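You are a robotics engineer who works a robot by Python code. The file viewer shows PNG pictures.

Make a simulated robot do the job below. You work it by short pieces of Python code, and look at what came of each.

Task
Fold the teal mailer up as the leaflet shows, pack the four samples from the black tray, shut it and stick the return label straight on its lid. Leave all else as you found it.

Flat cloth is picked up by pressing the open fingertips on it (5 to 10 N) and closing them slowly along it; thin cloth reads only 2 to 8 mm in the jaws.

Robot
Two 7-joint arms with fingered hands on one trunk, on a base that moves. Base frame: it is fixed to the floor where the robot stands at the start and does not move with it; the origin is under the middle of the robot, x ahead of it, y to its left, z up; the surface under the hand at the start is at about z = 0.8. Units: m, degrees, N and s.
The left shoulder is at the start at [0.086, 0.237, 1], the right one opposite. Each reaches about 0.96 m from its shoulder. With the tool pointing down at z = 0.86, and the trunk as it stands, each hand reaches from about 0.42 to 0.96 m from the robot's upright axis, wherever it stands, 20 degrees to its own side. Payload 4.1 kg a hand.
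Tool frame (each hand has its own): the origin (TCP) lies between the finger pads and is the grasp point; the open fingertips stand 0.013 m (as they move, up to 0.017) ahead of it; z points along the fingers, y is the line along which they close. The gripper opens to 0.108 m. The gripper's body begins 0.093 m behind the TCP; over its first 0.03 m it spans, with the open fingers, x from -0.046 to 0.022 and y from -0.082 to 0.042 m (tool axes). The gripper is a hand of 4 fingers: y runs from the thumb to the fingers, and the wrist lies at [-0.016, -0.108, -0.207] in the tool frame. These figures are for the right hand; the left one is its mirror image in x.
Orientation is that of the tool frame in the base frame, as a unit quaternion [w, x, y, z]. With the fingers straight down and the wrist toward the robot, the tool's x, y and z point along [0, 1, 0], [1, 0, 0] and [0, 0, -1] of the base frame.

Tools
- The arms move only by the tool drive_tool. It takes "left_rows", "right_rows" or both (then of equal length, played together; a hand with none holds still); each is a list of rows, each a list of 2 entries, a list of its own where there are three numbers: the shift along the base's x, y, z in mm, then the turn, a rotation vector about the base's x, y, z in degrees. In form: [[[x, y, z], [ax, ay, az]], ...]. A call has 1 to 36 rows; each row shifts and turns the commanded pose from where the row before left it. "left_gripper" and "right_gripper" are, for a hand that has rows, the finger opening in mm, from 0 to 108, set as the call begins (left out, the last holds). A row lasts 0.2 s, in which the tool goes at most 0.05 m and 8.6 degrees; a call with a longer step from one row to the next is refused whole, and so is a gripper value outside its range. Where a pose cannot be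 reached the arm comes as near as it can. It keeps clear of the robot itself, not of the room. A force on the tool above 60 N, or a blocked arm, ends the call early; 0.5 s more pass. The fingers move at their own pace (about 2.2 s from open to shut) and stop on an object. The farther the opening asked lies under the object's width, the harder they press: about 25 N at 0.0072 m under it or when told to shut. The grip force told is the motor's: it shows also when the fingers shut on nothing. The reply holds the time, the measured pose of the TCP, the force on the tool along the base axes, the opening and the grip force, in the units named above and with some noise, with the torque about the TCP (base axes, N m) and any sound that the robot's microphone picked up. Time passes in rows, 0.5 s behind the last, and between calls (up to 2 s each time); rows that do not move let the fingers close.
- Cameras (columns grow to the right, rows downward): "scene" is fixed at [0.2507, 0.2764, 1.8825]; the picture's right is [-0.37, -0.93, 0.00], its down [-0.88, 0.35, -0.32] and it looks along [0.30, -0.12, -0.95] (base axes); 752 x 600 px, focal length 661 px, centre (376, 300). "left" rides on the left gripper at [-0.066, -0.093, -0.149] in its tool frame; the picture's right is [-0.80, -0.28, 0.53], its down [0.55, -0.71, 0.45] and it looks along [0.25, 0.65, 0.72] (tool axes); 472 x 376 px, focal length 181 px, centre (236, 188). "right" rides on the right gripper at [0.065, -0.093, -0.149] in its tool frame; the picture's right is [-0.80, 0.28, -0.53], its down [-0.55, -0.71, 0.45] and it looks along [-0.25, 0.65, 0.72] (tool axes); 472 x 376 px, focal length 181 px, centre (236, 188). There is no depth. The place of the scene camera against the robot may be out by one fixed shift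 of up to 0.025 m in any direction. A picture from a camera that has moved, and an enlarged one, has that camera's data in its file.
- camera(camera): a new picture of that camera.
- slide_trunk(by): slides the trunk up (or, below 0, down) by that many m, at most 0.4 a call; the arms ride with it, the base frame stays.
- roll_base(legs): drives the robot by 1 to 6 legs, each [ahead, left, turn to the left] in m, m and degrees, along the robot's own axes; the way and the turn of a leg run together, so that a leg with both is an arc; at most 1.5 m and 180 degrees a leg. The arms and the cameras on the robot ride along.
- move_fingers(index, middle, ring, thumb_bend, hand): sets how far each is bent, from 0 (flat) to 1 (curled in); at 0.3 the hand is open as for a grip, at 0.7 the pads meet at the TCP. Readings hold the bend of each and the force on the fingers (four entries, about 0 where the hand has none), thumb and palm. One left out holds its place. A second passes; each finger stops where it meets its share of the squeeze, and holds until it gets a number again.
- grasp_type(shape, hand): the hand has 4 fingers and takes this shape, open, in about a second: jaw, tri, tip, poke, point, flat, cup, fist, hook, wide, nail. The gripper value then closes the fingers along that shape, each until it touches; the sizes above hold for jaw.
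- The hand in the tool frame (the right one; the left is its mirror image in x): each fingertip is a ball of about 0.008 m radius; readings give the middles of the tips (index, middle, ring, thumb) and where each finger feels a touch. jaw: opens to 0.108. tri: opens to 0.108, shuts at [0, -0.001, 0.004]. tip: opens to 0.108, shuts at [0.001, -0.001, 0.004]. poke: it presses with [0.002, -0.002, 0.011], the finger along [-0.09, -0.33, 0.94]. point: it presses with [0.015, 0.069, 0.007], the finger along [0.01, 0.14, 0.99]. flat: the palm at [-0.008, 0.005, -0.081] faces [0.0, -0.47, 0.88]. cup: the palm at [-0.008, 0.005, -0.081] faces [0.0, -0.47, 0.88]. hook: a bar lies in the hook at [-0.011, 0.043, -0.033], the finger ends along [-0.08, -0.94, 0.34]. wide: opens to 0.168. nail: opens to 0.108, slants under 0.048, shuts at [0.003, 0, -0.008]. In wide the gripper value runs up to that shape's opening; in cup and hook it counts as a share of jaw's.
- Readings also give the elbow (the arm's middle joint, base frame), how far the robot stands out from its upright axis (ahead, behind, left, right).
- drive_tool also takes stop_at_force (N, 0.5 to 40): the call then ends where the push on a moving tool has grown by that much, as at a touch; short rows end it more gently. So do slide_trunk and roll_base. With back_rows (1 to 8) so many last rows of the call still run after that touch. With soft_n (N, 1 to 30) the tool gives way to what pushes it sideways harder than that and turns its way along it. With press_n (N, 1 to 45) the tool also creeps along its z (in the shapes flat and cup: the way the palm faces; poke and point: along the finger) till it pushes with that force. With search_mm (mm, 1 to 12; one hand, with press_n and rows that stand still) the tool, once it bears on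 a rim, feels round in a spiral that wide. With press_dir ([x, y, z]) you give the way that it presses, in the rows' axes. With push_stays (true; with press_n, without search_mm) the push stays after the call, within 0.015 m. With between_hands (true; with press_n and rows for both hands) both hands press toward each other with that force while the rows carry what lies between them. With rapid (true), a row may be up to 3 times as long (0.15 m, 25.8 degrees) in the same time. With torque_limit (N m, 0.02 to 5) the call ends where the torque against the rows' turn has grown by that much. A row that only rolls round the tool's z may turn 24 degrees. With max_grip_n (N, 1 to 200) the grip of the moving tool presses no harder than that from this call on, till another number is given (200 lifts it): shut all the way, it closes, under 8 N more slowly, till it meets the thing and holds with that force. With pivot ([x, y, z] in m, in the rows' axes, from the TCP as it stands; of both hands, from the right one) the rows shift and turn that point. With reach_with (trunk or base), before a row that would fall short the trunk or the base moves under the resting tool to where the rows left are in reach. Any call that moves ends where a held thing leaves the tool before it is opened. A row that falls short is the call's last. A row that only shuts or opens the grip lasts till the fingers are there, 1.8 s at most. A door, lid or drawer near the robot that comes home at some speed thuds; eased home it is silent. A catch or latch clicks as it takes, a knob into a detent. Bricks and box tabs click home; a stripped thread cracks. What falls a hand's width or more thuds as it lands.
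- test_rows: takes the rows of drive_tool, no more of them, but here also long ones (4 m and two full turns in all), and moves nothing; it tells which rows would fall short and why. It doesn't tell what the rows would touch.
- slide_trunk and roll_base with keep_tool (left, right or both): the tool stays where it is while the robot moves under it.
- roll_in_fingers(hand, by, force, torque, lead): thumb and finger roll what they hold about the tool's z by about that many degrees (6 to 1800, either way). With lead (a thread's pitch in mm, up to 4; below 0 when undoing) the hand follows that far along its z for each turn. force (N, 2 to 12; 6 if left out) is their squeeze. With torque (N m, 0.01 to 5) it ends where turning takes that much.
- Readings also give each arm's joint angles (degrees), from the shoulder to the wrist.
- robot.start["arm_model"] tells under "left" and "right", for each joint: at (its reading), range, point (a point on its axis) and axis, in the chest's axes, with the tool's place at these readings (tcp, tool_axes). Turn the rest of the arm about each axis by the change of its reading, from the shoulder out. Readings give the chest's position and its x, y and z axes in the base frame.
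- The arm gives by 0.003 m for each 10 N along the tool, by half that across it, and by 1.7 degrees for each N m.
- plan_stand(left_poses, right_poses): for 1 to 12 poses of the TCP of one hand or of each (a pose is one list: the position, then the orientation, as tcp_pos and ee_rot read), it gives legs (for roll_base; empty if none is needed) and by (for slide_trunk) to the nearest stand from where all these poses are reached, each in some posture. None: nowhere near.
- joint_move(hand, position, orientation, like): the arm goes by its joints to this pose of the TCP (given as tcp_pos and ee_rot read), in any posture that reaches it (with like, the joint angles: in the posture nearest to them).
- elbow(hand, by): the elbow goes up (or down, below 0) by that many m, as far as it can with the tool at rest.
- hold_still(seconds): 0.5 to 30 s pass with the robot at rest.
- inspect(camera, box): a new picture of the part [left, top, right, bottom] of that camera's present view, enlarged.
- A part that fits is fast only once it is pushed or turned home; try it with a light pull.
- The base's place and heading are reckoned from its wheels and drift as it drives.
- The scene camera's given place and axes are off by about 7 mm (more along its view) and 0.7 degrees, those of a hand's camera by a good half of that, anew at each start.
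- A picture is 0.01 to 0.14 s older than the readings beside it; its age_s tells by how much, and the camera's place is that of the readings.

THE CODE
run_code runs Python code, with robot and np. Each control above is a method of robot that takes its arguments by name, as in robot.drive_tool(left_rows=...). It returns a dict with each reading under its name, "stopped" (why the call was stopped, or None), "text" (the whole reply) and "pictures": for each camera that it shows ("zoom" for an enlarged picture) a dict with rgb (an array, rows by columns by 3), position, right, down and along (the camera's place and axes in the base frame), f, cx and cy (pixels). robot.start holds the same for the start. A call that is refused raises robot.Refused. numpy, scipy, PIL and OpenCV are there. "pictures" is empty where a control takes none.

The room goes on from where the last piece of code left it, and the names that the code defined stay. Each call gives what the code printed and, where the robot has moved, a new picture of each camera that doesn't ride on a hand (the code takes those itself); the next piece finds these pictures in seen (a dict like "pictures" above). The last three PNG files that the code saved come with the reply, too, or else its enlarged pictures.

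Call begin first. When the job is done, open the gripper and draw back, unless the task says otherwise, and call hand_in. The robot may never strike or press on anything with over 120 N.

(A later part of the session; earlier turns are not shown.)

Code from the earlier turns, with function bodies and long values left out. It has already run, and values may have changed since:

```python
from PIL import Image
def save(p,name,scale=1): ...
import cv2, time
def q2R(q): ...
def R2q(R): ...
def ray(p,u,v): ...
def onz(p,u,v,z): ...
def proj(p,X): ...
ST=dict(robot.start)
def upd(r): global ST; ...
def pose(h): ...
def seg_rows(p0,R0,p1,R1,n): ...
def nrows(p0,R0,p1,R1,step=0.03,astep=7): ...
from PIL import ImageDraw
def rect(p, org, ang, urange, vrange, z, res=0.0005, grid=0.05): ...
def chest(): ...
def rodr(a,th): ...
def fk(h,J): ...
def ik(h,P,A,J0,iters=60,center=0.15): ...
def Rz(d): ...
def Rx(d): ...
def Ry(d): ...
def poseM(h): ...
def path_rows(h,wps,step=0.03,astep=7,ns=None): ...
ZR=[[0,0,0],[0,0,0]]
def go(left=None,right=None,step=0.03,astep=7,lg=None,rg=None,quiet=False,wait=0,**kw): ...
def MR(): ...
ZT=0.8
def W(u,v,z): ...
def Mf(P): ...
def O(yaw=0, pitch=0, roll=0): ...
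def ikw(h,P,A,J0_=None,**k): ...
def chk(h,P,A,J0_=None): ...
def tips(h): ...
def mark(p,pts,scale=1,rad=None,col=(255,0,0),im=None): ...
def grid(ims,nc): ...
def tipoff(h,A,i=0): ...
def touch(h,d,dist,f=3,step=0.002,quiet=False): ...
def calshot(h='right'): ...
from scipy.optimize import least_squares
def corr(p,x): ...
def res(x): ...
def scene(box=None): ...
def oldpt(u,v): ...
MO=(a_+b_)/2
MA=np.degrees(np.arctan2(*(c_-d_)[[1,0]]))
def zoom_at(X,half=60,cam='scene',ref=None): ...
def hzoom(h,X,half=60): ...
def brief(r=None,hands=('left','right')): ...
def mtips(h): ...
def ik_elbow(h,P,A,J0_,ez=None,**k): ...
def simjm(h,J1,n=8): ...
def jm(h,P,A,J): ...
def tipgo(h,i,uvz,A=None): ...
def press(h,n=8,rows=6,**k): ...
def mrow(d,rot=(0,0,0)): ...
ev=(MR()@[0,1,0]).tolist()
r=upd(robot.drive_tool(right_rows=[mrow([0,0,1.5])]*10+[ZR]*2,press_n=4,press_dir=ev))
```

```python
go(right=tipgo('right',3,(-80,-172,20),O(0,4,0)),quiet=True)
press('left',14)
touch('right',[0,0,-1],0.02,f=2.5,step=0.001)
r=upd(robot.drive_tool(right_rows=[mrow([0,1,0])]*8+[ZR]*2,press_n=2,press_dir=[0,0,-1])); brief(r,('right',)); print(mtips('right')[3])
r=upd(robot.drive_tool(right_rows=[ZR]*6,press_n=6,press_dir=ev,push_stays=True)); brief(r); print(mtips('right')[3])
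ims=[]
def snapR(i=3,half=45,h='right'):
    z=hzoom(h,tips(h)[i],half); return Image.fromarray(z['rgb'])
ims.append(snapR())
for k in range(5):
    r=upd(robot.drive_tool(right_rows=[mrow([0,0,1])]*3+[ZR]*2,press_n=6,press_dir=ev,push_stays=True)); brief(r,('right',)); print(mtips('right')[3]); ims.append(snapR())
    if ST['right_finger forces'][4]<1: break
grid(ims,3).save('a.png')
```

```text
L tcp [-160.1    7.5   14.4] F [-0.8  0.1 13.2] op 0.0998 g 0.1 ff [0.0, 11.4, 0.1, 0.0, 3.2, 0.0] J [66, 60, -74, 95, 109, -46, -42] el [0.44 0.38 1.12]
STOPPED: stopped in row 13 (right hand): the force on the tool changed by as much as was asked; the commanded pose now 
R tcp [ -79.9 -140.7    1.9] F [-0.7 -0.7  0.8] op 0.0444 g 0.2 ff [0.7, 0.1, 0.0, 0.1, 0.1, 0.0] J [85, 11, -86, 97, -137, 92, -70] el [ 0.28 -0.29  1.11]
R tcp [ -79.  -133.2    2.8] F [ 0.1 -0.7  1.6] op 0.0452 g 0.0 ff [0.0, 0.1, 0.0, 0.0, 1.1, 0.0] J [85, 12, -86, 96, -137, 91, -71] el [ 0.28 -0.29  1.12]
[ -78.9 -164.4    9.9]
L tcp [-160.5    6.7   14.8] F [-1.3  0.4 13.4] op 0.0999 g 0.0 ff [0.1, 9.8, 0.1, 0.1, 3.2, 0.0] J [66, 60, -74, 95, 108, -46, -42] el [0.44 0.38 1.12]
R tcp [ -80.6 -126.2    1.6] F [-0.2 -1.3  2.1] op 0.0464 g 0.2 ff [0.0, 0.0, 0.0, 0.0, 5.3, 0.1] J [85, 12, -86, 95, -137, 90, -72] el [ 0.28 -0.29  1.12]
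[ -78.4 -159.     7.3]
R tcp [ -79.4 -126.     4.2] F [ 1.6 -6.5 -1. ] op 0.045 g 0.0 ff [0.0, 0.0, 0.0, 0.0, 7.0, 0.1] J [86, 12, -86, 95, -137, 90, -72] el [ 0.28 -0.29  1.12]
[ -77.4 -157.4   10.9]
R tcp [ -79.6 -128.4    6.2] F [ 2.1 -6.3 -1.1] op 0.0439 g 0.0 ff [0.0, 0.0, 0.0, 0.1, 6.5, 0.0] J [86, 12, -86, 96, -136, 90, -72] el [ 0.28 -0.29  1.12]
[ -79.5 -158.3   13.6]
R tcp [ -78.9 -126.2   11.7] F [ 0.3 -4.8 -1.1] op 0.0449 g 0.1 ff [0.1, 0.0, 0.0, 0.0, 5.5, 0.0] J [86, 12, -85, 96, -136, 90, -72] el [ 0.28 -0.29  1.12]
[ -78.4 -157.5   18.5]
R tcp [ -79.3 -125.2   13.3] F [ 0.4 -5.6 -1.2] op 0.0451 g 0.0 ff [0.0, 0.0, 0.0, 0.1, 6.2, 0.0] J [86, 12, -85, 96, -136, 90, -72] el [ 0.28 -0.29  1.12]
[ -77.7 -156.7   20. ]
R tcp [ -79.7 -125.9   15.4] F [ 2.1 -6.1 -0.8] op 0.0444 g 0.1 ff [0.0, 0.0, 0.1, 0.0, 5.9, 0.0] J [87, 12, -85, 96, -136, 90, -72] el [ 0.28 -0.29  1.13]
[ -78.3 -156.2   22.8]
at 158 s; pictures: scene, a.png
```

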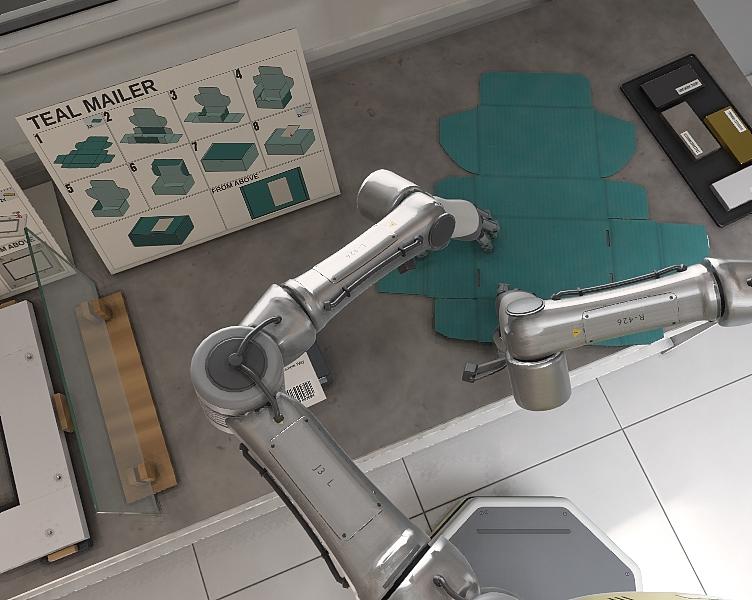

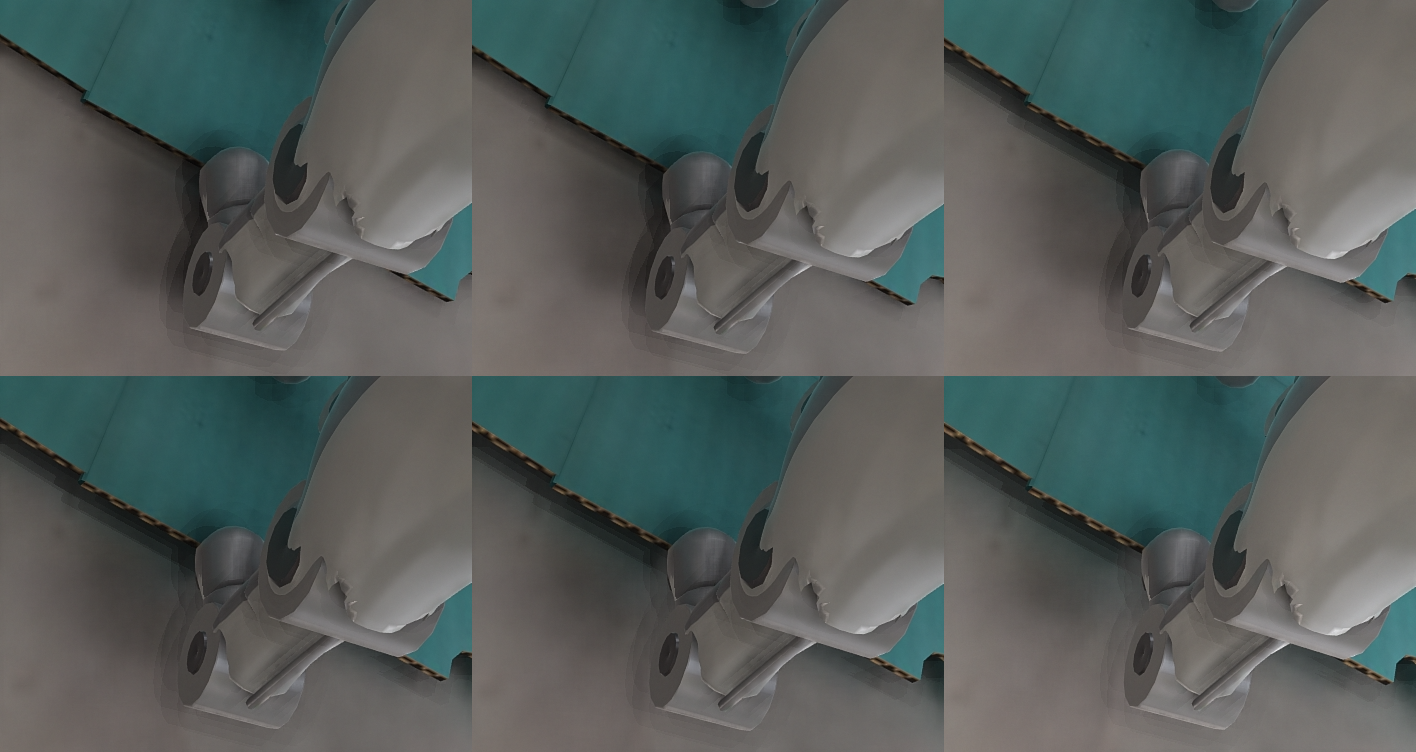

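```python
ims=[]
for k in range(8):
    t=mtips('right')[3]; c=t+np.array([0,5,-7]); th=np.arctan2(c[2]-1.5,-(c[1]+71))
    tang=np.array([0,np.sin(th+0.03),np.cos(th+0.03)]); rad=np.array([0,np.cos(th),-np.sin(th)])
    r=upd(robot.drive_tool(right_rows=[mrow(tang*1.5)]*4+[ZR]*3,press_n=5,press_dir=(MR()@rad).tolist(),push_stays=True))
    F=MR().T@np.array(ST['right_mean force']); print('th %.0f'%np.degrees(th),mtips('right')[3],'Ft %.1f Fr %.1f'%(-F@tang,-F@rad),ST['right_finger forces'],ST.get('right_touch')); 
    if k%2: ims.append(snapR())
    if ST['right_finger forces'][4]<0.7: break
ims.append(Image.fromarray(robot.camera(camera='left')['pictures']['left']['rgb']))
ims.append(Image.fromarray(robot.camera(camera='right')['pictures']['right']['rgb']))
grid(ims,3).save('a.png'); brief()
```

```text
th 10 [ -78.2 -145.    27.7] Ft 0.0 Fr -0.3 [0.0, 0.1, 0.0, 0.0, 0.0, 0.0] [None, None, None, [-0.0067, -0.0243, 0.0001]]
L tcp [-159.9    8.4   13.9] F [-0.9  1.7 14.3] op 0.1003 g 0.1 ff [0.0, 10.7, 0.1, 0.0, 3.4, 0.0] J [66, 60, -74, 95, 108, -46, -42] el [0.44 0.37 1.12]
R tcp [ -79.5 -114.7   20.4] F [-0.4  0.2 -0.1] op 0.0443 g 0.1 ff [0.0, 0.1, 0.0, 0.0, 0.0, 0.0] J [87, 13, -85, 95, -135, 89, -73] el [ 0.28 -0.29  1.13]
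at 163 s; pictures: scene, a.png
```

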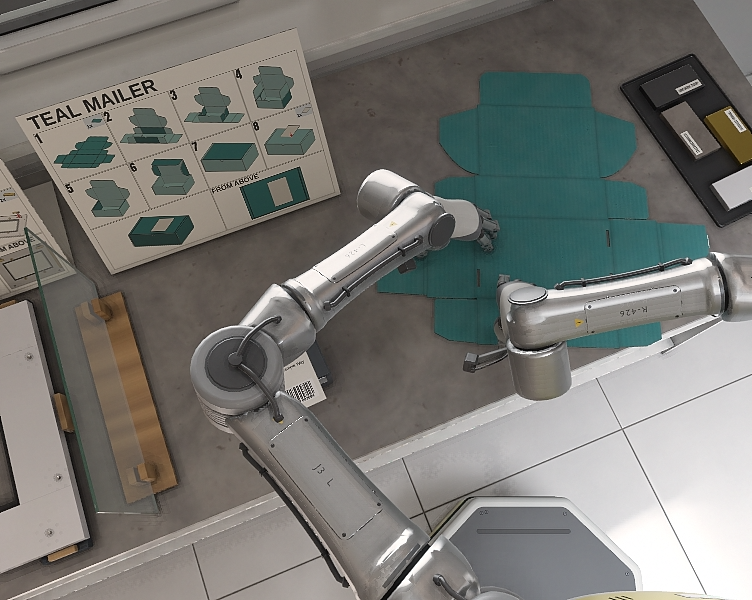

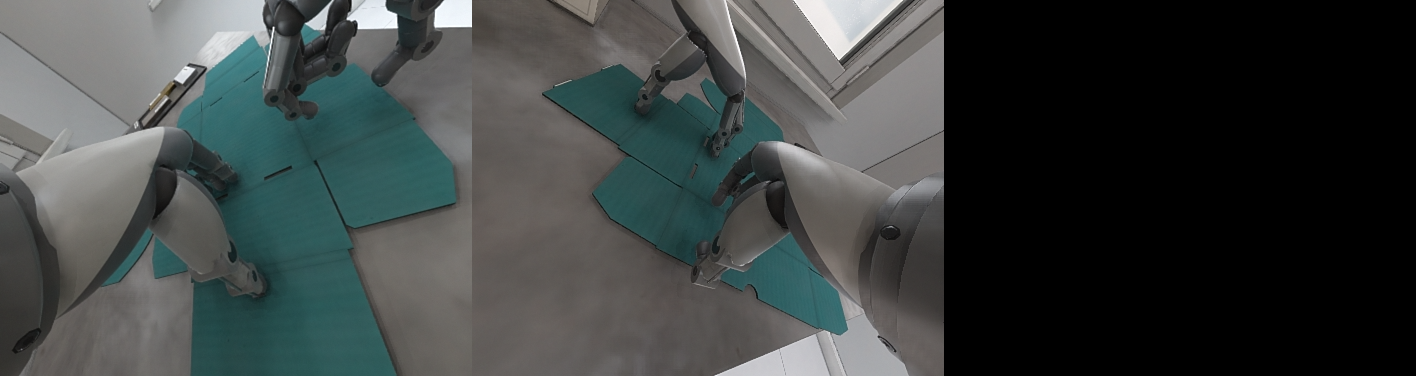

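```python
# ---- box model (mm, mid-plane z=1.5) ----
def mir(poly): return [(-u,v) for u,v in poly]
PAN={}
PAN['base']=(None,None,None,[(-120.5,-76.5),(120.5,-76.5),(120.5,76.5),(-120.5,76.5)])
PAN['F']=('base',(0,-76.5),(-1,0),[(-118,-76.5),(-118,-158),(-10,-158),(-8,-150),(0,-147),(8,-150),(10,-158),(118,-158),(118,-76.5)])
PAN['B']=('base',(0,76.5),(1,0),[(-118,76.5),(-118,157.5),(118,157.5),(118,76.5)])
PAN['L']=('B',(0,157.5),(1,0),[(-110,157.5),(-110,307.5),(110,307.5),(110,157.5)])
PAN['T']=('L',(0,307.5),(1,0),[(-105,307.5),(-105,363),(-99,377),(-86,382.5),(86,382.5),(99,377),(105,363),(105,307.5)])
for s,n in((1,'r'),(-1,'l')):
    f=(lambda p:p) if s==1 else mir
    PAN['EF'+n]=('F',(118*s,0),(0,-s),f([(118,-80),(186,-80),(190,-84),(190,-139),(165,-152.5),(118,-156)]))
    PAN['EB'+n]=('B',(118*s,0),(0,-s),f([(118,80),(186,80),(190,84),(190,139),(165,152),(118,156)]))
    PAN['S'+n]=('base',(120.5*s,0),(0,-s),f([(120.5,-76.5),(126,-78),(202.5,-78),(202.5,78),(126,78),(120.5,76.5)]))
    PAN['R'+n]=('S'+n,(202.5*s,0),(0,-s),f([(202.5,-74.5),(208.5,-74.5),(208.5,74.5),(202.5,74.5)]))
    PAN['I'+n]=('R'+n,(208.5*s,0),(0,-s),f([(208.5,-74.5),(288,-71.5),(288,-55),(291,-53),(291,-28),(288,-26),(288,26),(291,28),(291,53),(288,55),(288,71.5),(208.5,74.5)]))
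    PAN['W'+n]=('L',(110*s,0),(0,-s),f([(110,160),(122,162),(145,175),(165,197),(182,222),(182,275),(110,301)]))
SLOTS=[[(s*112,t*25),(s*116.6,t*25),(s*116.6,t*56),(s*112,t*56)] for s in(1,-1) for t in(1,-1)]
ANG={k:0.0 for k in PAN if k!='base'}
def ptf(name,ang):
    par,hp,ax,_=PAN[name]
    if par is None: return np.eye(3),np.zeros(3)
    R,t=ptf(par,ang); Ri=rodr([ax[0],ax[1],0],np.radians(ang[name])); p=np.array([hp[0],hp[1],1.5])
    return R@Ri,R@(p-Ri@p)+t
def ppt(name,u,v,ang=None,z=1.5):
    R,t=ptf(name,ang or ANG); return R@np.array([u,v,z])+t
def overlay(p,ang=None,scale=1,dpose=(0,0,0),names=None,col=(255,255,0),hands=True):
    ang={**ANG,**(ang or {})}
    im=Image.fromarray(p['rgb']); im=im.resize((int(im.width*scale),int(im.height*scale)),Image.LANCZOS); d=ImageDraw.Draw(im)
    Rd=Rz(dpose[2]); td=np.array([dpose[0],dpose[1],0])
    def line(pts,c):
        Xs=[W(*(Rd@q+td)) for q in pts]
        for a,b in zip(Xs,Xs[1:]+Xs[:1]):
            if (a-p['position'])@p['along']>0.02 and (b-p['position'])@p['along']>0.02: d.line([tuple(proj(p,a)*scale),tuple(proj(p,b)*scale)],fill=c)
    for n in (names or PAN): line([ppt(n,u,v,ang,z=2.5) for u,v in PAN[n][3]],col)
    for s in SLOTS: line([np.array([u,v,3.]) for u,v in s],(255,128,0))
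    return im
def tealmask(p):
    a=cv2.GaussianBlur(p['rgb'],(3,3),0).astype(float); return ((a[...,1]-a[...,0])/(a[...,1]+a[...,0]+10)>0.085)
def edgepts(names,ang,step=6):
    out=[]
    for n in names:
        poly=PAN[n][3]; R,t=ptf(n,ang)
        for (a,b) in zip(poly,poly[1:]+poly[:1]):
            a=np.array(a,float);b=np.array(b,float); k=max(1,int(np.linalg.norm(b-a)/step))
            for s in (np.arange(k)+.5)/k: out.append(R@np.r_[a+(b-a)*s,2.5]+t)
    return np.array(out)
def projs(p,X):
    d=X-np.array(p['position']); a=np.maximum(d@np.array(p['along']),1e-3)
    return np.c_[p['cx']+p['f']*(d@np.array(p['right']))/a,p['cy']+p['f']*(d@np.array(p['down']))/a]
from scipy.ndimage import map_coordinates
def fitbox(p,free=(),names=None,x0=(0,0,0),fitpose=True,scales=(15,6,2.5,1.5)):
    m=tealmask(p).astype(np.uint8); e=cv2.morphologyEx(m,cv2.MORPH_GRADIENT,np.ones((2,2),np.uint8))
    D=cv2.distanceTransform(1-e,cv2.DIST_L2,5); k=p['f']/1150.
    names=names or list(PAN)
    def rs(x):
        ang={**ANG,**dict(zip(free,x[3:]))}; dp=x[:3] if fitpose else np.array(x0,float)
        Q=edgepts(names,ang)@Rz(dp[2]).T+[dp[0],dp[1],0]; c=projs(p,MO+Q@MR().T/1000+[0,0,ZT])
        return map_coordinates(D,[c[:,1],c[:,0]],order=1,mode='nearest')/k
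    x=np.r_[x0,[ANG[f] for f in free]].astype(float)
    for sc in scales: x=least_squares(rs,x,loss='arctan',f_scale=sc,diff_step=None,x_scale=1.0,jac=lambda x:np.array([(rs(x+0.1*e_)-rs(x-0.1*e_))/0.2 for e_ in np.eye(len(x))]).T,max_nfev=25).x
    return x
def rebase(dp):
    global MO,MA
    MO=MO+MR()@np.array([dp[0],dp[1],0])/1000; MA=MA+dp[2]; print('frame',MO,MA)
go(right=(W(120,-180,120),O(30,20,0)))
press('left',5)
r=upd(robot.drive_tool(left_rows=[[[-3,0,0],[0,0,0]]]*14+[ZR]*2,press_n=5,press_dir=[0,0,-1],push_stays=True)); brief(r)
z=scene([360,50,752,400]); x=fitbox(z,x0=(18,-35,1.5)); print(x); overlay(z,dpose=x,scale=1.5).save('a.png')
```

```text
R tcp [ 121.5 -166.4  120.2] F [-0.7  0.7  0. ] op 0.0444 g 0.1 ff [0.0, 0.0, 0.0, 0.0, 0.1, 0.0] J [55, 54, -52, 144, -150, 81, -113] el [ 0.07 -0.53  1.05]
L tcp [-159.7    6.3   15. ] F [-0.4  2.1  7.4] op 0.1057 g 0.0 ff [0.0, 5.9, 0.1, 0.0, 0.0, 0.0] J [66, 60, -74, 96, 108, -46, -41] el [0.44 0.38 1.12]
L tcp [-142.1  -30.3   13.7] F [-0.5  1.9  4.5] op 0.1043 g 0.0 ff [0.0, 4.1, 0.0, 0.0, 0.1, 0.0] J [66, 64, -76, 106, 102, -42, -33] el [0.43 0.39 1.13]
R tcp [ 121.4 -166.   120.1] F [-0.2 -0.2  0.1] op 0.0444 g 0.1 ff [0.0, 0.0, 0.0, 0.1, 0.1, 0.0] J [55, 53, -52, 144, -150, 82, -113] el [ 0.07 -0.54  1.05]
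[0.3939 9.0392 1.6821]
at 173 s; pictures: scene, a.png
```

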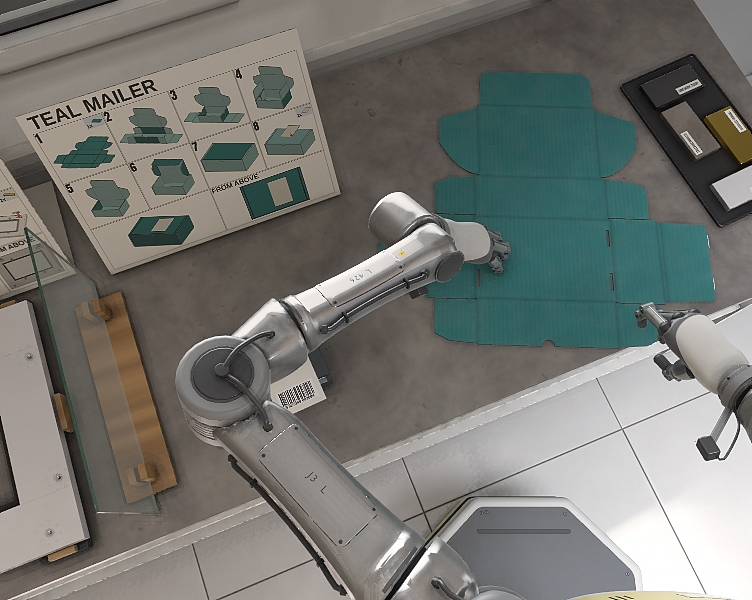

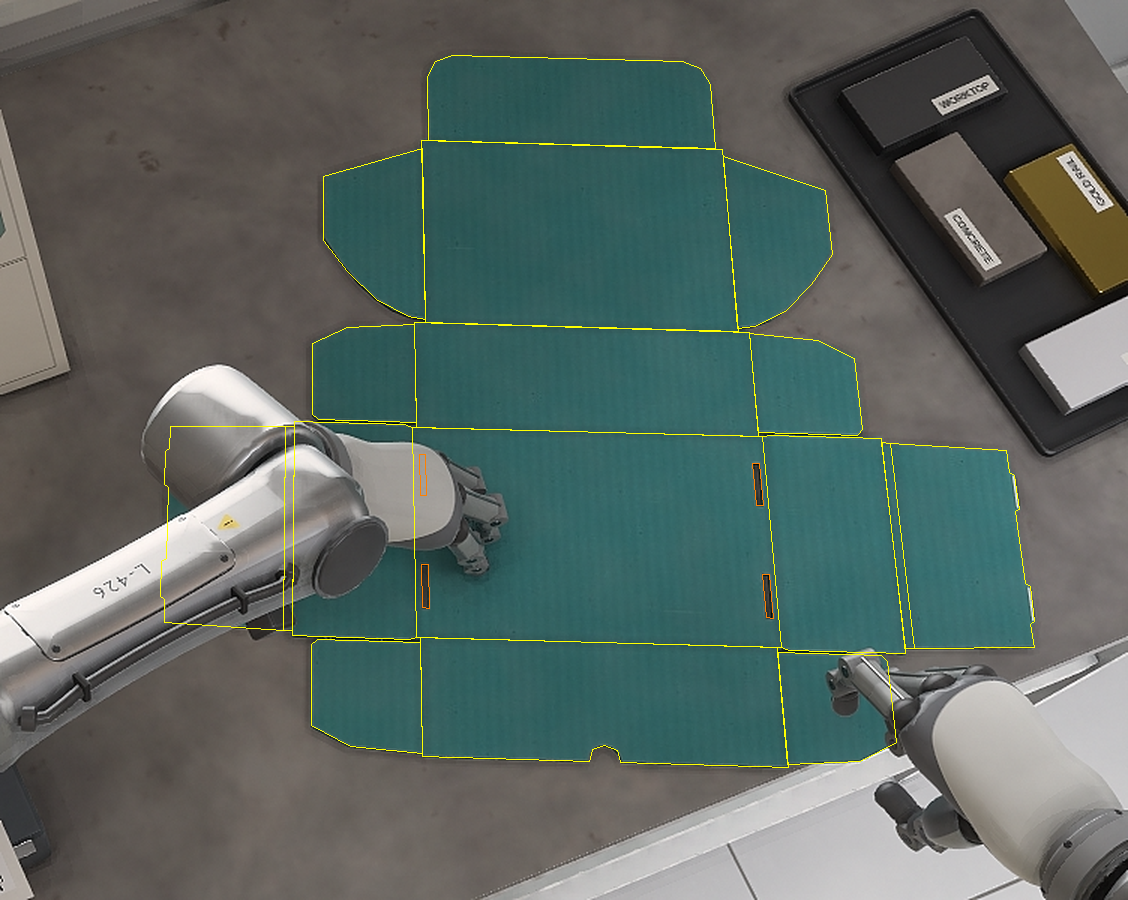

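```python
rebase(x)
go(left=(W(-60,0,50),O(-80,0,0)))
upd(robot.grasp_type(shape='wide',hand='left')); print(ST['left_opening'],ST['left_fingertips'],mtips('left'))
save(hzoom('right',poseM('left')[0]+[0,0,0.03],70),'a.png',2)
```

```text
frame [ 0.5359 -0.1465  0.    ] -23.554627011431187
L tcp [-61.3   0.4  47.4] F [ 0.8 -0.3  0.4] op 0.1043 g 0.0 ff [0.0, 0.0, 0.0, 0.0, 0.1, 0.0] J [73, 53, -75, 98, 102, -48, -29] el [0.46 0.32 1.13]
0.1566 [[-0.0072, 0.0903, -0.017], [0.0109, 0.0903, -0.0178], [0.0275, 0.0912, -0.0212], [0.0102, -0.0886, -0.0143]] [[  29.1    8.6   63.3]
 [  26.1   26.4   64. ]
 [  24.2   43.    67.3]
 [-150.2   -4.3   62.9]]
at 176 s; pictures: scene, a.png
```

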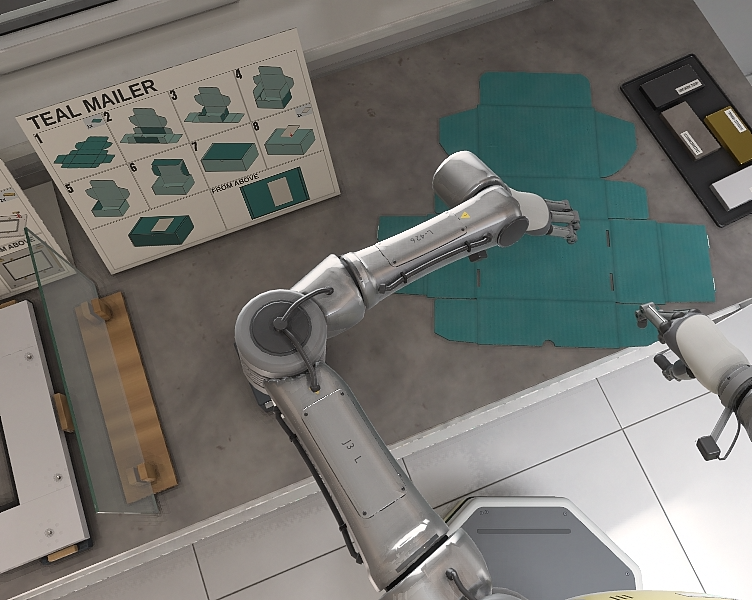

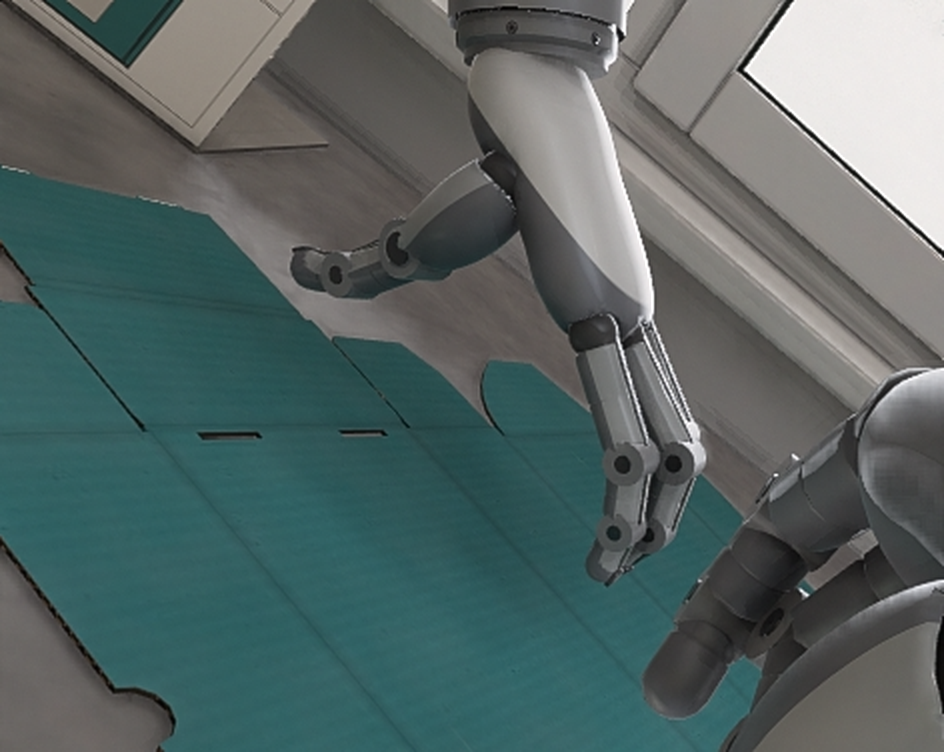

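```python
print(ST['left_bend'])
upd(robot.move_fingers(index=0.05,middle=0.03,ring=0.08,hand='left')); print(ST['left_bend'],ST['left_fingertips'],mtips('left'))
save(hzoom('right',poseM('left')[0]+[0,0,0.03],70),'a.png',2)
```

```text
[0.13, 0.15, 0.11, 0.0]
[0.1, 0.16, 0.12, 0.0] [[-0.011, 0.0927, -0.0171], [0.0098, 0.0888, -0.0077], [0.0322, 0.0895, -0.0129], [0.0099, -0.0901, -0.0167]] [[  32.1    5.3   63.3]
 [  24.7   25.    53.9]
 [  21.7   47.3   58.9]
 [-151.6   -4.8   65.3]]
at 177 s; pictures: scene, a.png
```

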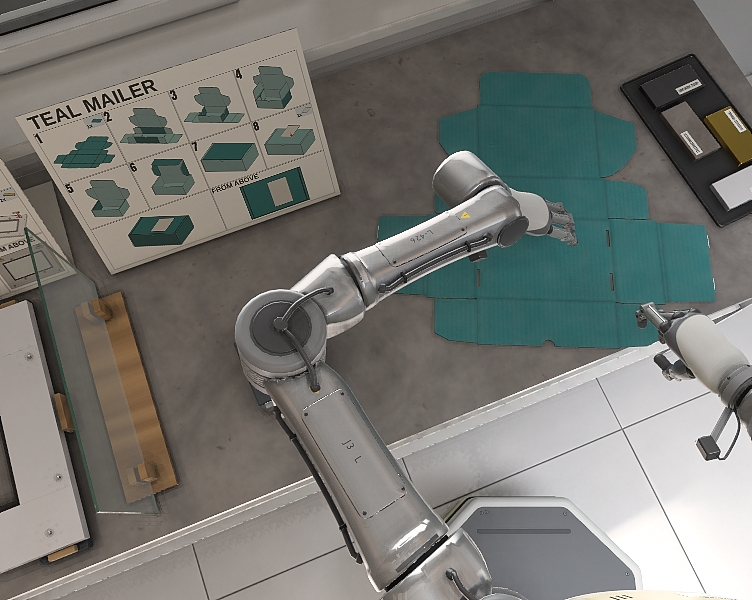

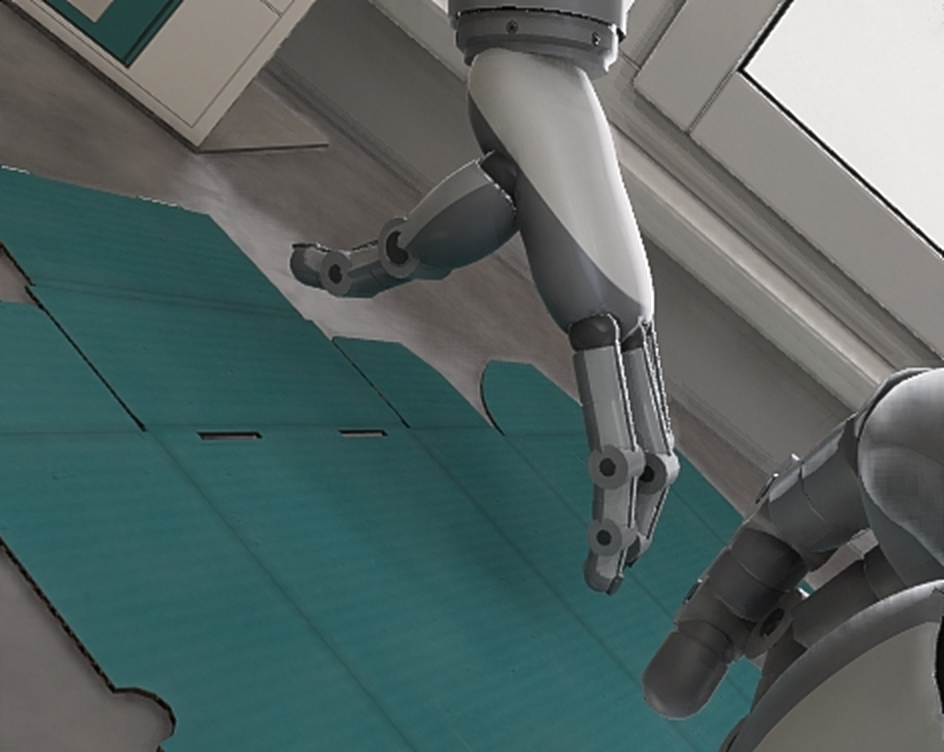

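```python
upd(robot.hold_still(seconds=1.5)); print(ST['left_bend'],ST['left_fingertips'])
upd(robot.move_fingers(index=0.1,middle=0.03,ring=0.08,hand='left')); upd(robot.hold_still(seconds=1)); print(ST['left_bend'],ST['left_fingertips'])
def level_pitch(h):
    f=np.array(ST[h+'_fingertips']); i=np.argmax(f[:3,2]); return np.degrees(np.arctan2(f[i,2]-f[3,2],f[i,1]-f[3,1])),i
pt,i=level_pitch('left'); print(pt,i)
go(left=tipgo('left',3,(-130,0,22),O(-85,pt+0.5,0))); print(mtips('left'))
touch('left',[0,0,-1],0.02,f=3)
press('left',8); print(mtips('left'),ST.get('left_touch'))
r=upd(robot.drive_tool(left_rows=[[[-3,0,0],[0,0,0]]]*16+[ZR]*2,press_n=8,press_dir=[0,0,-1],push_stays=True)); brief(r)
z=scene([360,50,752,400]); x=fitbox(z,x0=(18,-40,0)); print(x); overlay(z,dpose=x,scale=1.5).save('a.png')
```

```text
[0.05, 0.03, 0.08, 0.0] [[-0.0119, 0.0988, -0.0195], [0.011, 0.11, -0.0157], [0.0312, 0.0955, -0.0155], [0.0104, -0.09, -0.0159]]
[0.09, 0.03, 0.08, 0.0] [[-0.0109, 0.0922, -0.0143], [0.011, 0.11, -0.0157], [0.0312, 0.0955, -0.0155], [0.0104, -0.09, -0.0159]]
0.5031333196789111 0
L tcp [-39.7  -3.8   9.6] F [ 0.1  1.  -0.7] op 0.1686 g 0.1 ff [0.0, 0.1, 0.0, 0.0, 0.1, 0.1] J [69, 49, -75, 95, 103, -48, -36] el [0.46 0.3  1.1 ]
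[[  52.8   -6.6   25.6]
 [  68.6   16.8   27.3]
 [  52.4   35.6   26.8]
 [-130.6   -1.3   23.8]]
STOPPED: stopped in row 9 (left hand): the force on the tool changed by as much as was asked; the commanded pose now li
L tcp [-40.1  -3.2  -4.1] F [ 0.4 -0.4  0.7] op 0.1686 g 0.5 ff [0.0, 0.1, 0.0, 0.0, 1.2, 0.1] J [69, 48, -76, 94, 103, -46, -37] el [0.46 0.3  1.1 ]
L tcp [-37.6  -3.7  -8.3] F [-0.2  0.1  5.7] op 0.1711 g 4.0 ff [1.1, 0.1, 0.0, 0.1, 5.6, 0.1] J [69, 48, -76, 94, 102, -46, -36] el [0.46 0.29 1.09]
[[  57.2   -6.1    8.2]
 [  71.2   16.9    9.8]
 [  54.3   36.3    9.9]
 [-129.2   -1.     8.7]] [[-0.0107, 0.0935, -0.0098], None, None, [0.0104, -0.0911, -0.0101]]
STOPPED: stopped in row 13 (left hand): the held thing left the tool; the commanded pose is now the measured one
L tcp [-24.7 -34.9  -6.2] F [ 0.6 -0.3  3. ] op 0.1694 g 1.2 ff [1.3, 0.0, 0.1, 0.1, 1.2, 0.1] J [69, 49, -78, 102, 97, -44, -29] el [0.46 0.31 1.1 ]
R tcp [ 116.3 -178.6  120.1] F [-1.4 -1.4  0.4] op 0.0444 g 0.0 ff [0.1, 0.0, 0.0, 0.0, 0.1, 0.0] J [56, 54, -51, 144, -149, 82, -113] el [ 0.07 -0.54  1.05]
[ 1.4884 -3.7462  0.0791]
at 188 s; pictures: scene, a.png
```

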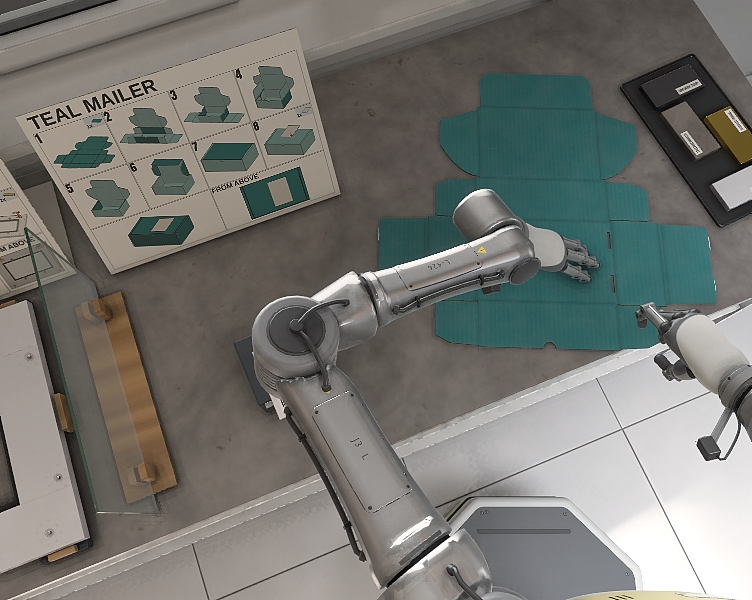

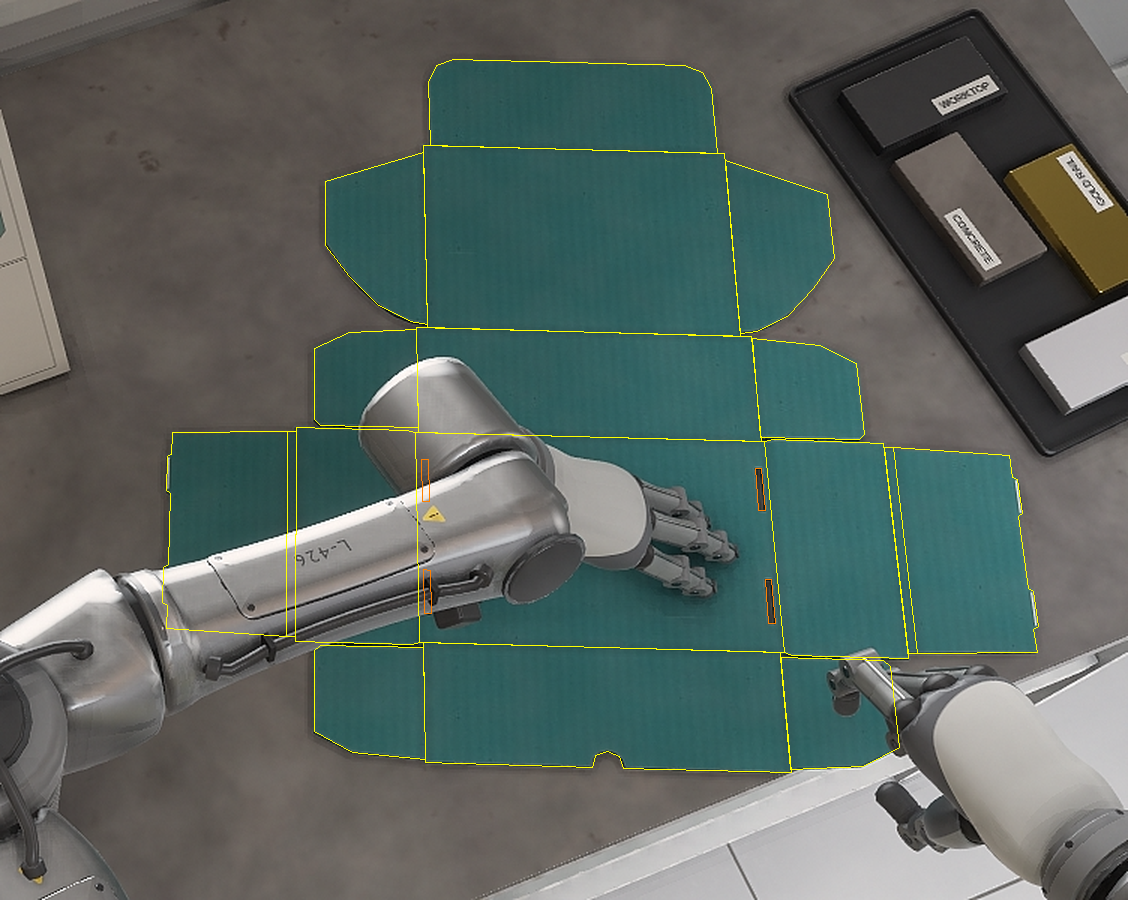

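```python
rebase(x)
go(left=(W(-60,0,70),None),quiet=True)
upd(robot.grasp_type(shape='poke',hand='left')); upd(robot.grasp_type(shape='poke',hand='right'))
r=upd(robot.roll_base(legs=[[-0.045,0,0]])); print(r['robot x, y, heading'])
AL=O(-15,10,0); AR=O(15,10,0)
chk('left',W(-245,90,10),AL); chk('right',W(240,90,10),AR)
go(left=tipgo('left',0,(-245,90,60),AL),right=tipgo('right',0,(240,90,60),AR))
go(left=tipgo('left',0,(-245,90,18),AL),right=tipgo('right',0,(240,90,18),AR))
touch('left',[0,0,-1],0.02,f=2.5,step=0.001); touch('right',[0,0,-1],0.02,f=2.5,step=0.001)
print(mtips('left')[0],mtips('right')[0])
```

```text
frame [ 0.5319 -0.1464  0.    ] -23.475525966301976
[-0.1261, 0.0697, -21.9]
left J [ 51  55 -60  87  45 -39  39] err 0.0000 margin 57 elbow [0.37 0.4  1.03] wrist [-299.  -49.  195.]
right J [  83   51 -100   75 -121   26 -124] err 0.0000 margin 43 elbow [ 0.1  -0.49  1.17] wrist [294. -49. 195.]
L tcp [-246.8   90.3   63.4] F [ 0.1  0.1 -1. ] op 0.0 g 0.0 ff [0.0, 0.0, 0.0, 0.1, 0.0, 0.1] J [60, 61, -68, 92, 50, -39, 44] el [0.39 0.41 1.09]
R tcp [242.3  92.8  62.7] F [ 0.8 -0.2  0.4] op 0.0 g 0.1 ff [0.0, 0.0, 0.0, 0.1, 0.0, 0.0] J [63, 52, -57, 79, -124, 48, -148] el [ 0.06 -0.51  1.08]
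L tcp [-250.5   90.8   18.9] F [ 0.4 -0.2 -0.2] op 0.0 g 0.0 ff [0.0, 0.1, 0.0, 0.0, 0.1, 0.1] J [56, 58, -68, 88, 46, -36, 44] el [0.39 0.4  1.06]
R tcp [242.   89.   19.3] F [-0.1  0.8 -0.2] op 0.0 g 0.0 ff [0.1, 0.0, 0.1, 0.0, 0.1, 0.0] J [60, 51, -58, 78, -127, 44, -147] el [ 0.06 -0.51  1.06]
STOPPED: stopped in row 12 (left hand): the force on the tool changed by as much as was asked; the commanded pose now l
L tcp [-249.8   91.7   10.6] F [ 0.4 -0.1  1. ] op 0.0 g 0.1 ff [0.0, 0.1, 0.0, 0.1, 0.0, 0.1] J [56, 57, -68, 88, 45, -35, 44] el [0.39 0.4  1.06]
STOPPED: stopped in row 12 (right hand): the force on the tool changed by as much as was asked; the commanded pose now 
R tcp [241.8  88.3  10.6] F [-1.1  0.4  0.3] op 0.0 g 0.0 ff [0.1, 0.1, 0.0, 0.1, 0.0, 0.0] J [59, 50, -59, 77, -128, 44, -147] el [ 0.06 -0.51  1.06]
[-247.    93.7    7.5] [239.2  87.5   7.4]
at 204 s; pictures: scene
```

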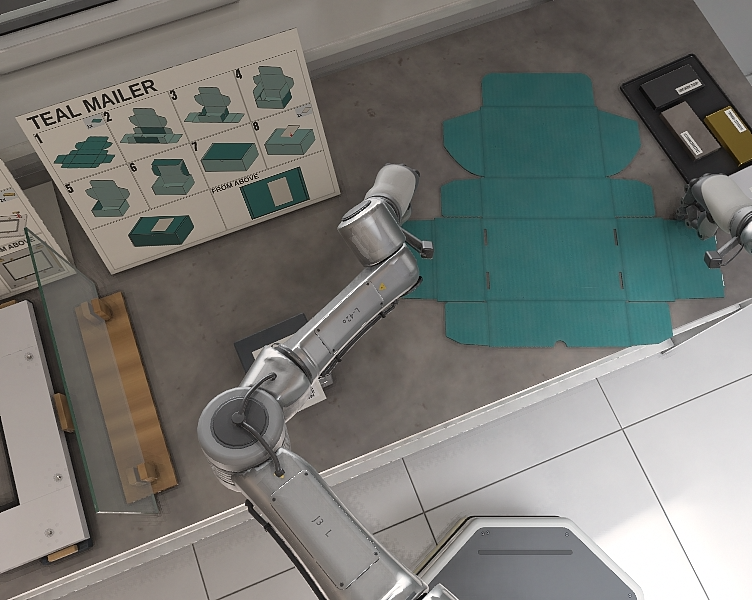

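```python
z=scene([360,50,752,400]); x=fitbox(z,x0=(15,5,2)); print(x); overlay(z,dpose=x,scale=1.5).save('a.png')
grid([snapR(0,60,'left'),snapR(0,60,'right')],2).save('b.png')
```

```text
[13.59    3.268   1.7121]
at 204 s; pictures: a.png, b.png
```

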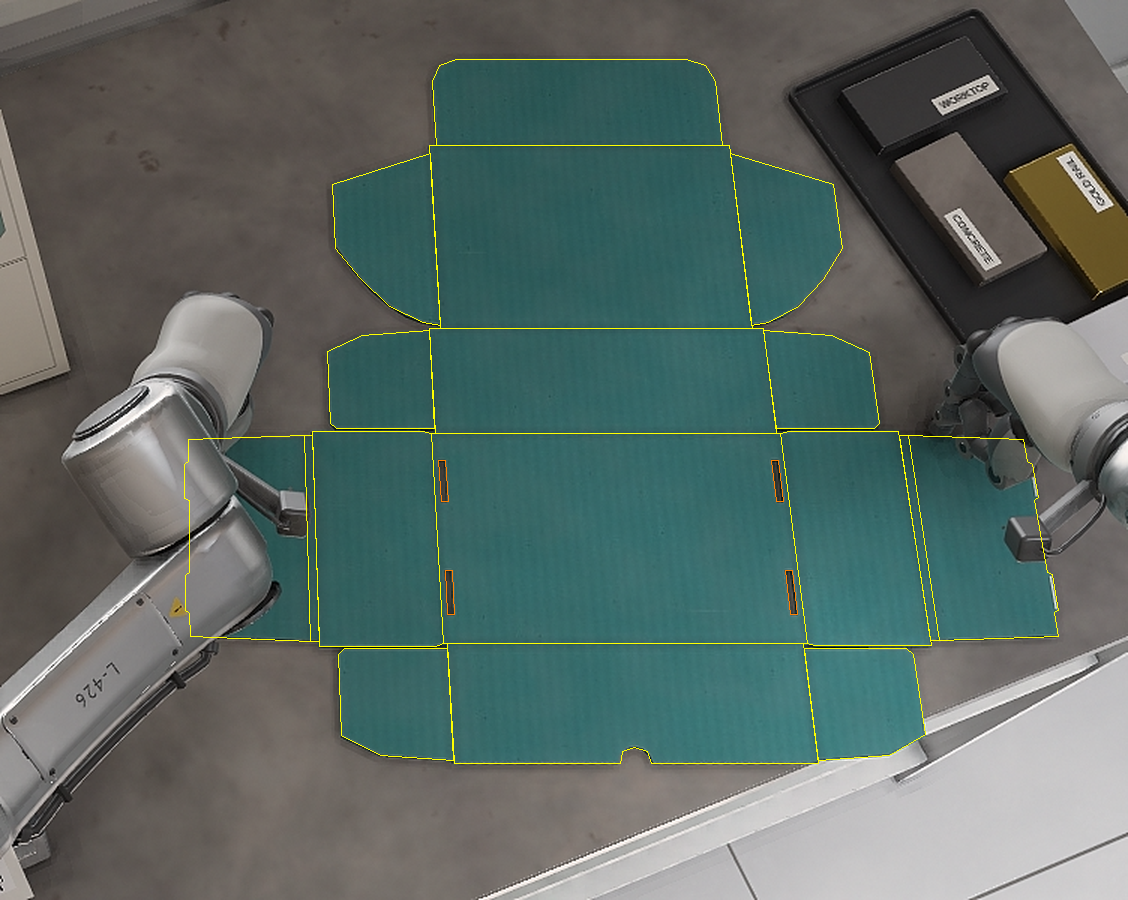

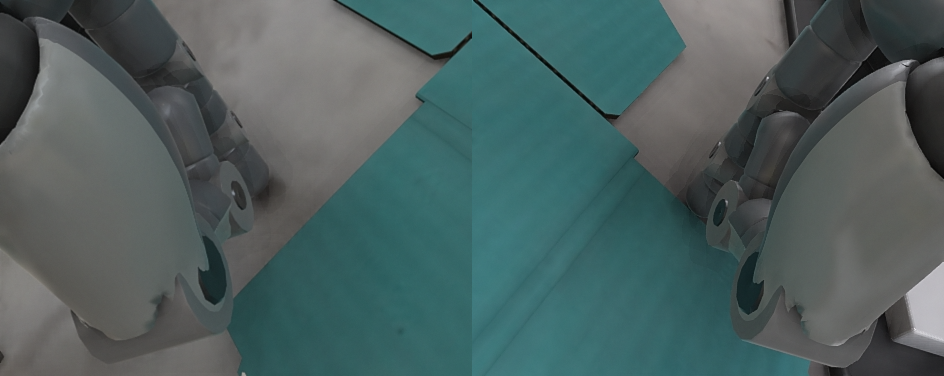

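```python
rebase(x); print(mtips('left')[0],mtips('right')[0])
go(left=tipgo('left',0,(-250,80,8.0)),right=tipgo('right',0,(228,80,8.0)),step=0.004)
go(left=tipgo('left',0,(-250,37,8.0)),right=tipgo('right',0,(228,37,8.0)),step=0.004)
go(left=tipgo('left',0,(-250,45,50)),right=tipgo('right',0,(228,45,50)),step=0.02)
z=scene([360,50,752,400]); x=fitbox(z,x0=(0,-42,0)); print(x); overlay(z,dpose=x,scale=1.5).save('a.png')
```

```text
frame [ 0.5295 -0.1602  0.    ] -21.763400710209826
[-257.8   98.1    7.5] [228.   77.4   7.4]
L tcp [-253.1   78.7   11.1] F [-0.2 -0.1 -0.1] op 0.0 g 0.0 ff [0.1, 0.1, 0.1, 0.1, 0.0, 0.1] J [53, 58, -67, 92, 42, -37, 47] el [0.38 0.41 1.05]
R tcp [231.   80.8  11.4] F [ 0.1 -0.8  0. ] op 0.0 g 0.1 ff [0.0, 0.0, 0.0, 0.1, 0.1, 0.0] J [59, 50, -59, 76, -128, 43, -147] el [ 0.06 -0.5   1.05]
L tcp [-250.6   37.1   13.3] F [0.1 1.2 1. ] op 0.0 g 0.2 ff [1.4, 0.0, 0.0, 0.0, 0.1, 0.1] J [49, 62, -64, 101, 36, -40, 52] el [0.36 0.44 1.05]
R tcp [231.4  38.6  11.9] F [0.1 1.7 1.4] op 0.0 g 0.1 ff [3.0, 0.1, 0.0, 0.1, 0.0, 0.0] J [57, 54, -58, 87, -132, 47, -140] el [ 0.03 -0.52  1.05]
L tcp [-252.4   45.8   52.2] F [0.2 0.3 0.6] op 0.0 g 0.0 ff [0.0, 0.0, 0.0, 0.0, 0.0, 0.0] J [53, 64, -64, 102, 42, -42, 50] el [0.37 0.44 1.07]
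R tcp [231.9  46.6  50. ] F [ 0.1 -0.6  0.5] op 0.0 g 0.0 ff [0.0, 0.0, 0.0, 0.0, 0.0, 0.0] J [60, 55, -58, 87, -128, 49, -142] el [ 0.04 -0.52  1.08]
[  0.3185 -32.258    0.1973]
at 209 s; pictures: scene, a.png
```

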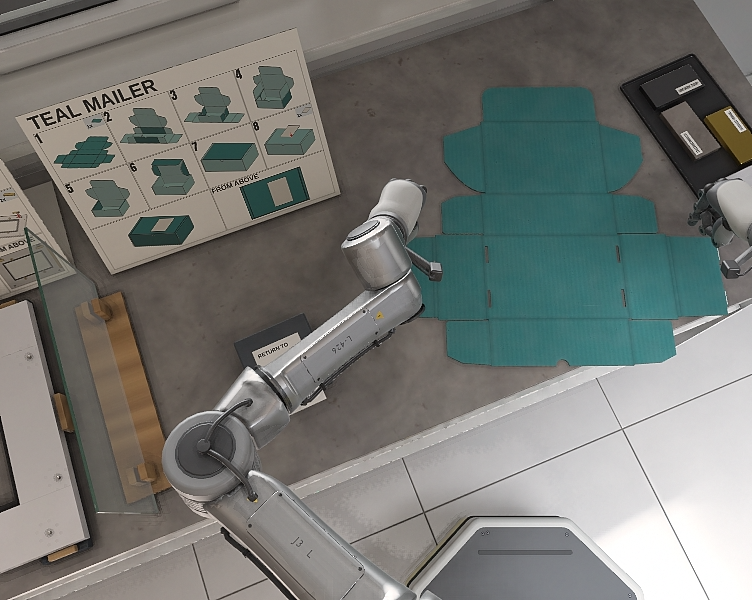

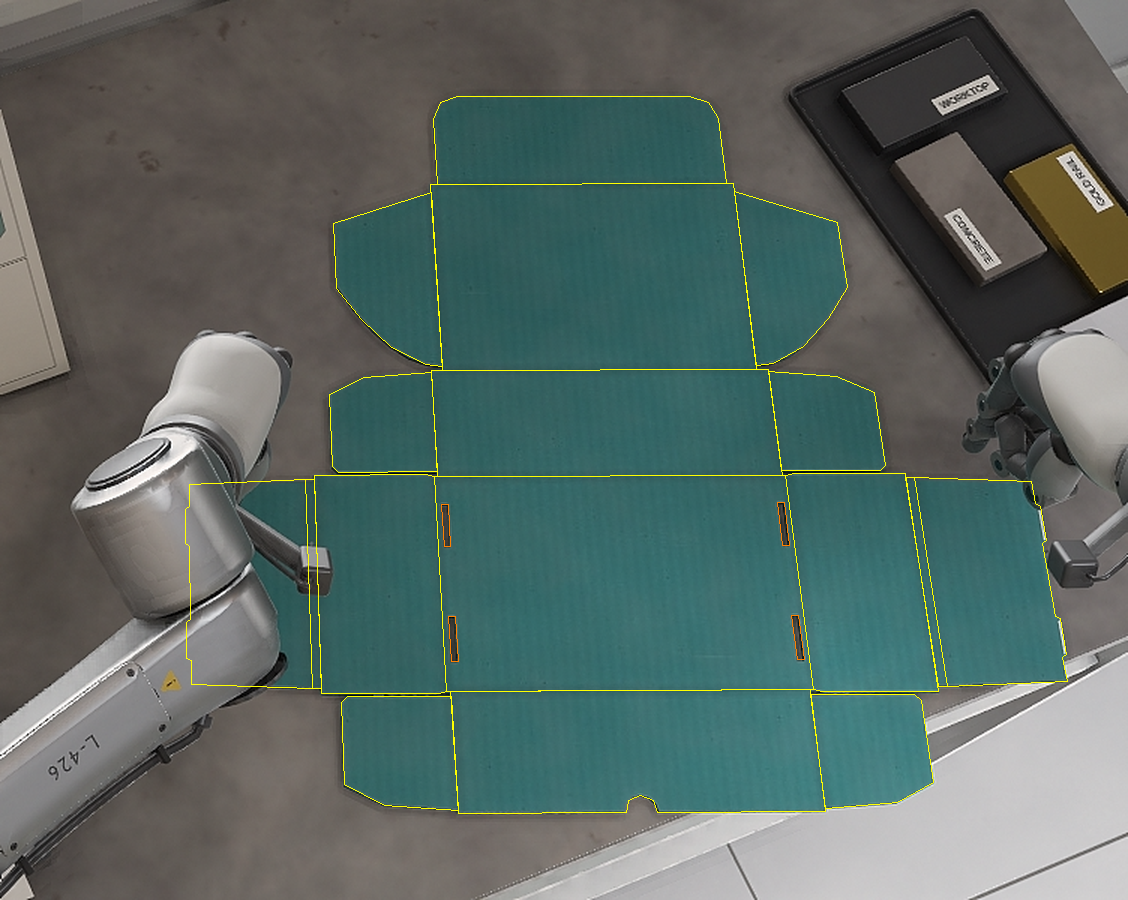

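```python
rebase(x)
e1=onz(z,520/1.5,892/1.5,0.8); e2=onz(z,1100/1.5,647/1.5,0.8); print('edge',e1,e2,Mf(e1),Mf(e2))
upd(robot.grasp_type(shape='jaw',hand='left')); upd(robot.grasp_type(shape='nail',hand='right'))
AH=O(-80,2.2,0); AN=O(25,25,0)
chk('left',W(-70,15,15),AH); chk('right',W(95,-125,5),AN)
go(left=(W(-70,15,60),AH),right=(W(130,-150,60),AN),rg=46)
go(left=(W(-70,15,22),AH),quiet=True); touch('left',[0,0,-1],0.02,f=3,quiet=True); press('left',20,rows=10); print(mtips('left'),mtips('right'))
```

```text
frame [ 0.4994 -0.1485  0.    ] -21.566147598677812
edge [0.3355 0.0039 0.8   ] [ 0.3399 -0.4245  0.8   ] [ -81.5104 -208.4079    0.    ] [315.2921 -46.8689   0.    ]
left J [ 58  44 -55  91  91 -59 -32] err 0.0000 margin 53 elbow [0.4  0.32 1.03] wrist [-193.   10.  218.]
right J [  28   44  -42  129 -164   62 -133] err 0.0210 margin 0 elbow [-0.06 -0.47  0.9 ] wrist [ 190. -294.  149.]
L tcp [-69.7  16.2  59.8] F [ 0.1 -0.9  0.6] op 0.1052 g 0.0 ff [0.1, 0.0, 0.1, 0.0, 0.1, 0.0] J [73, 52, -72, 94, 105, -49, -31] el [0.42 0.33 1.12]
R tcp [ 128.5 -148.4   62.7] F [-0.1 -0.5 -0.1] op 0.0478 g 0.1 ff [0.1, 0.0, 0.0, 0.0, 0.0, 0.0] J [43, 59, -51, 138, -162, 65, -116] el [-0.04 -0.53  1.01]
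L tcp [-70.   14.8  13.7] F [-1.7 -2.6 17.8] op 0.1027 g 0.1 ff [0.0, 10.7, 0.0, 0.0, 9.7, 0.0] J [69, 49, -74, 92, 102, -45, -33] el [0.42 0.32 1.1 ]
[[  -8.    17.    11.7]
 [ -10.8   34.9   11.8]
 [ -13.7   52.5   15.6]
 [-132.9   11.7   11.2]] [[ 117.9 -127.5   82.5]
 [ 147.7 -169.5  107.4]
 [ 167.  -168.2  113.2]
 [ 143.8 -177.2   57. ]]
at 219 s; pictures: scene
```

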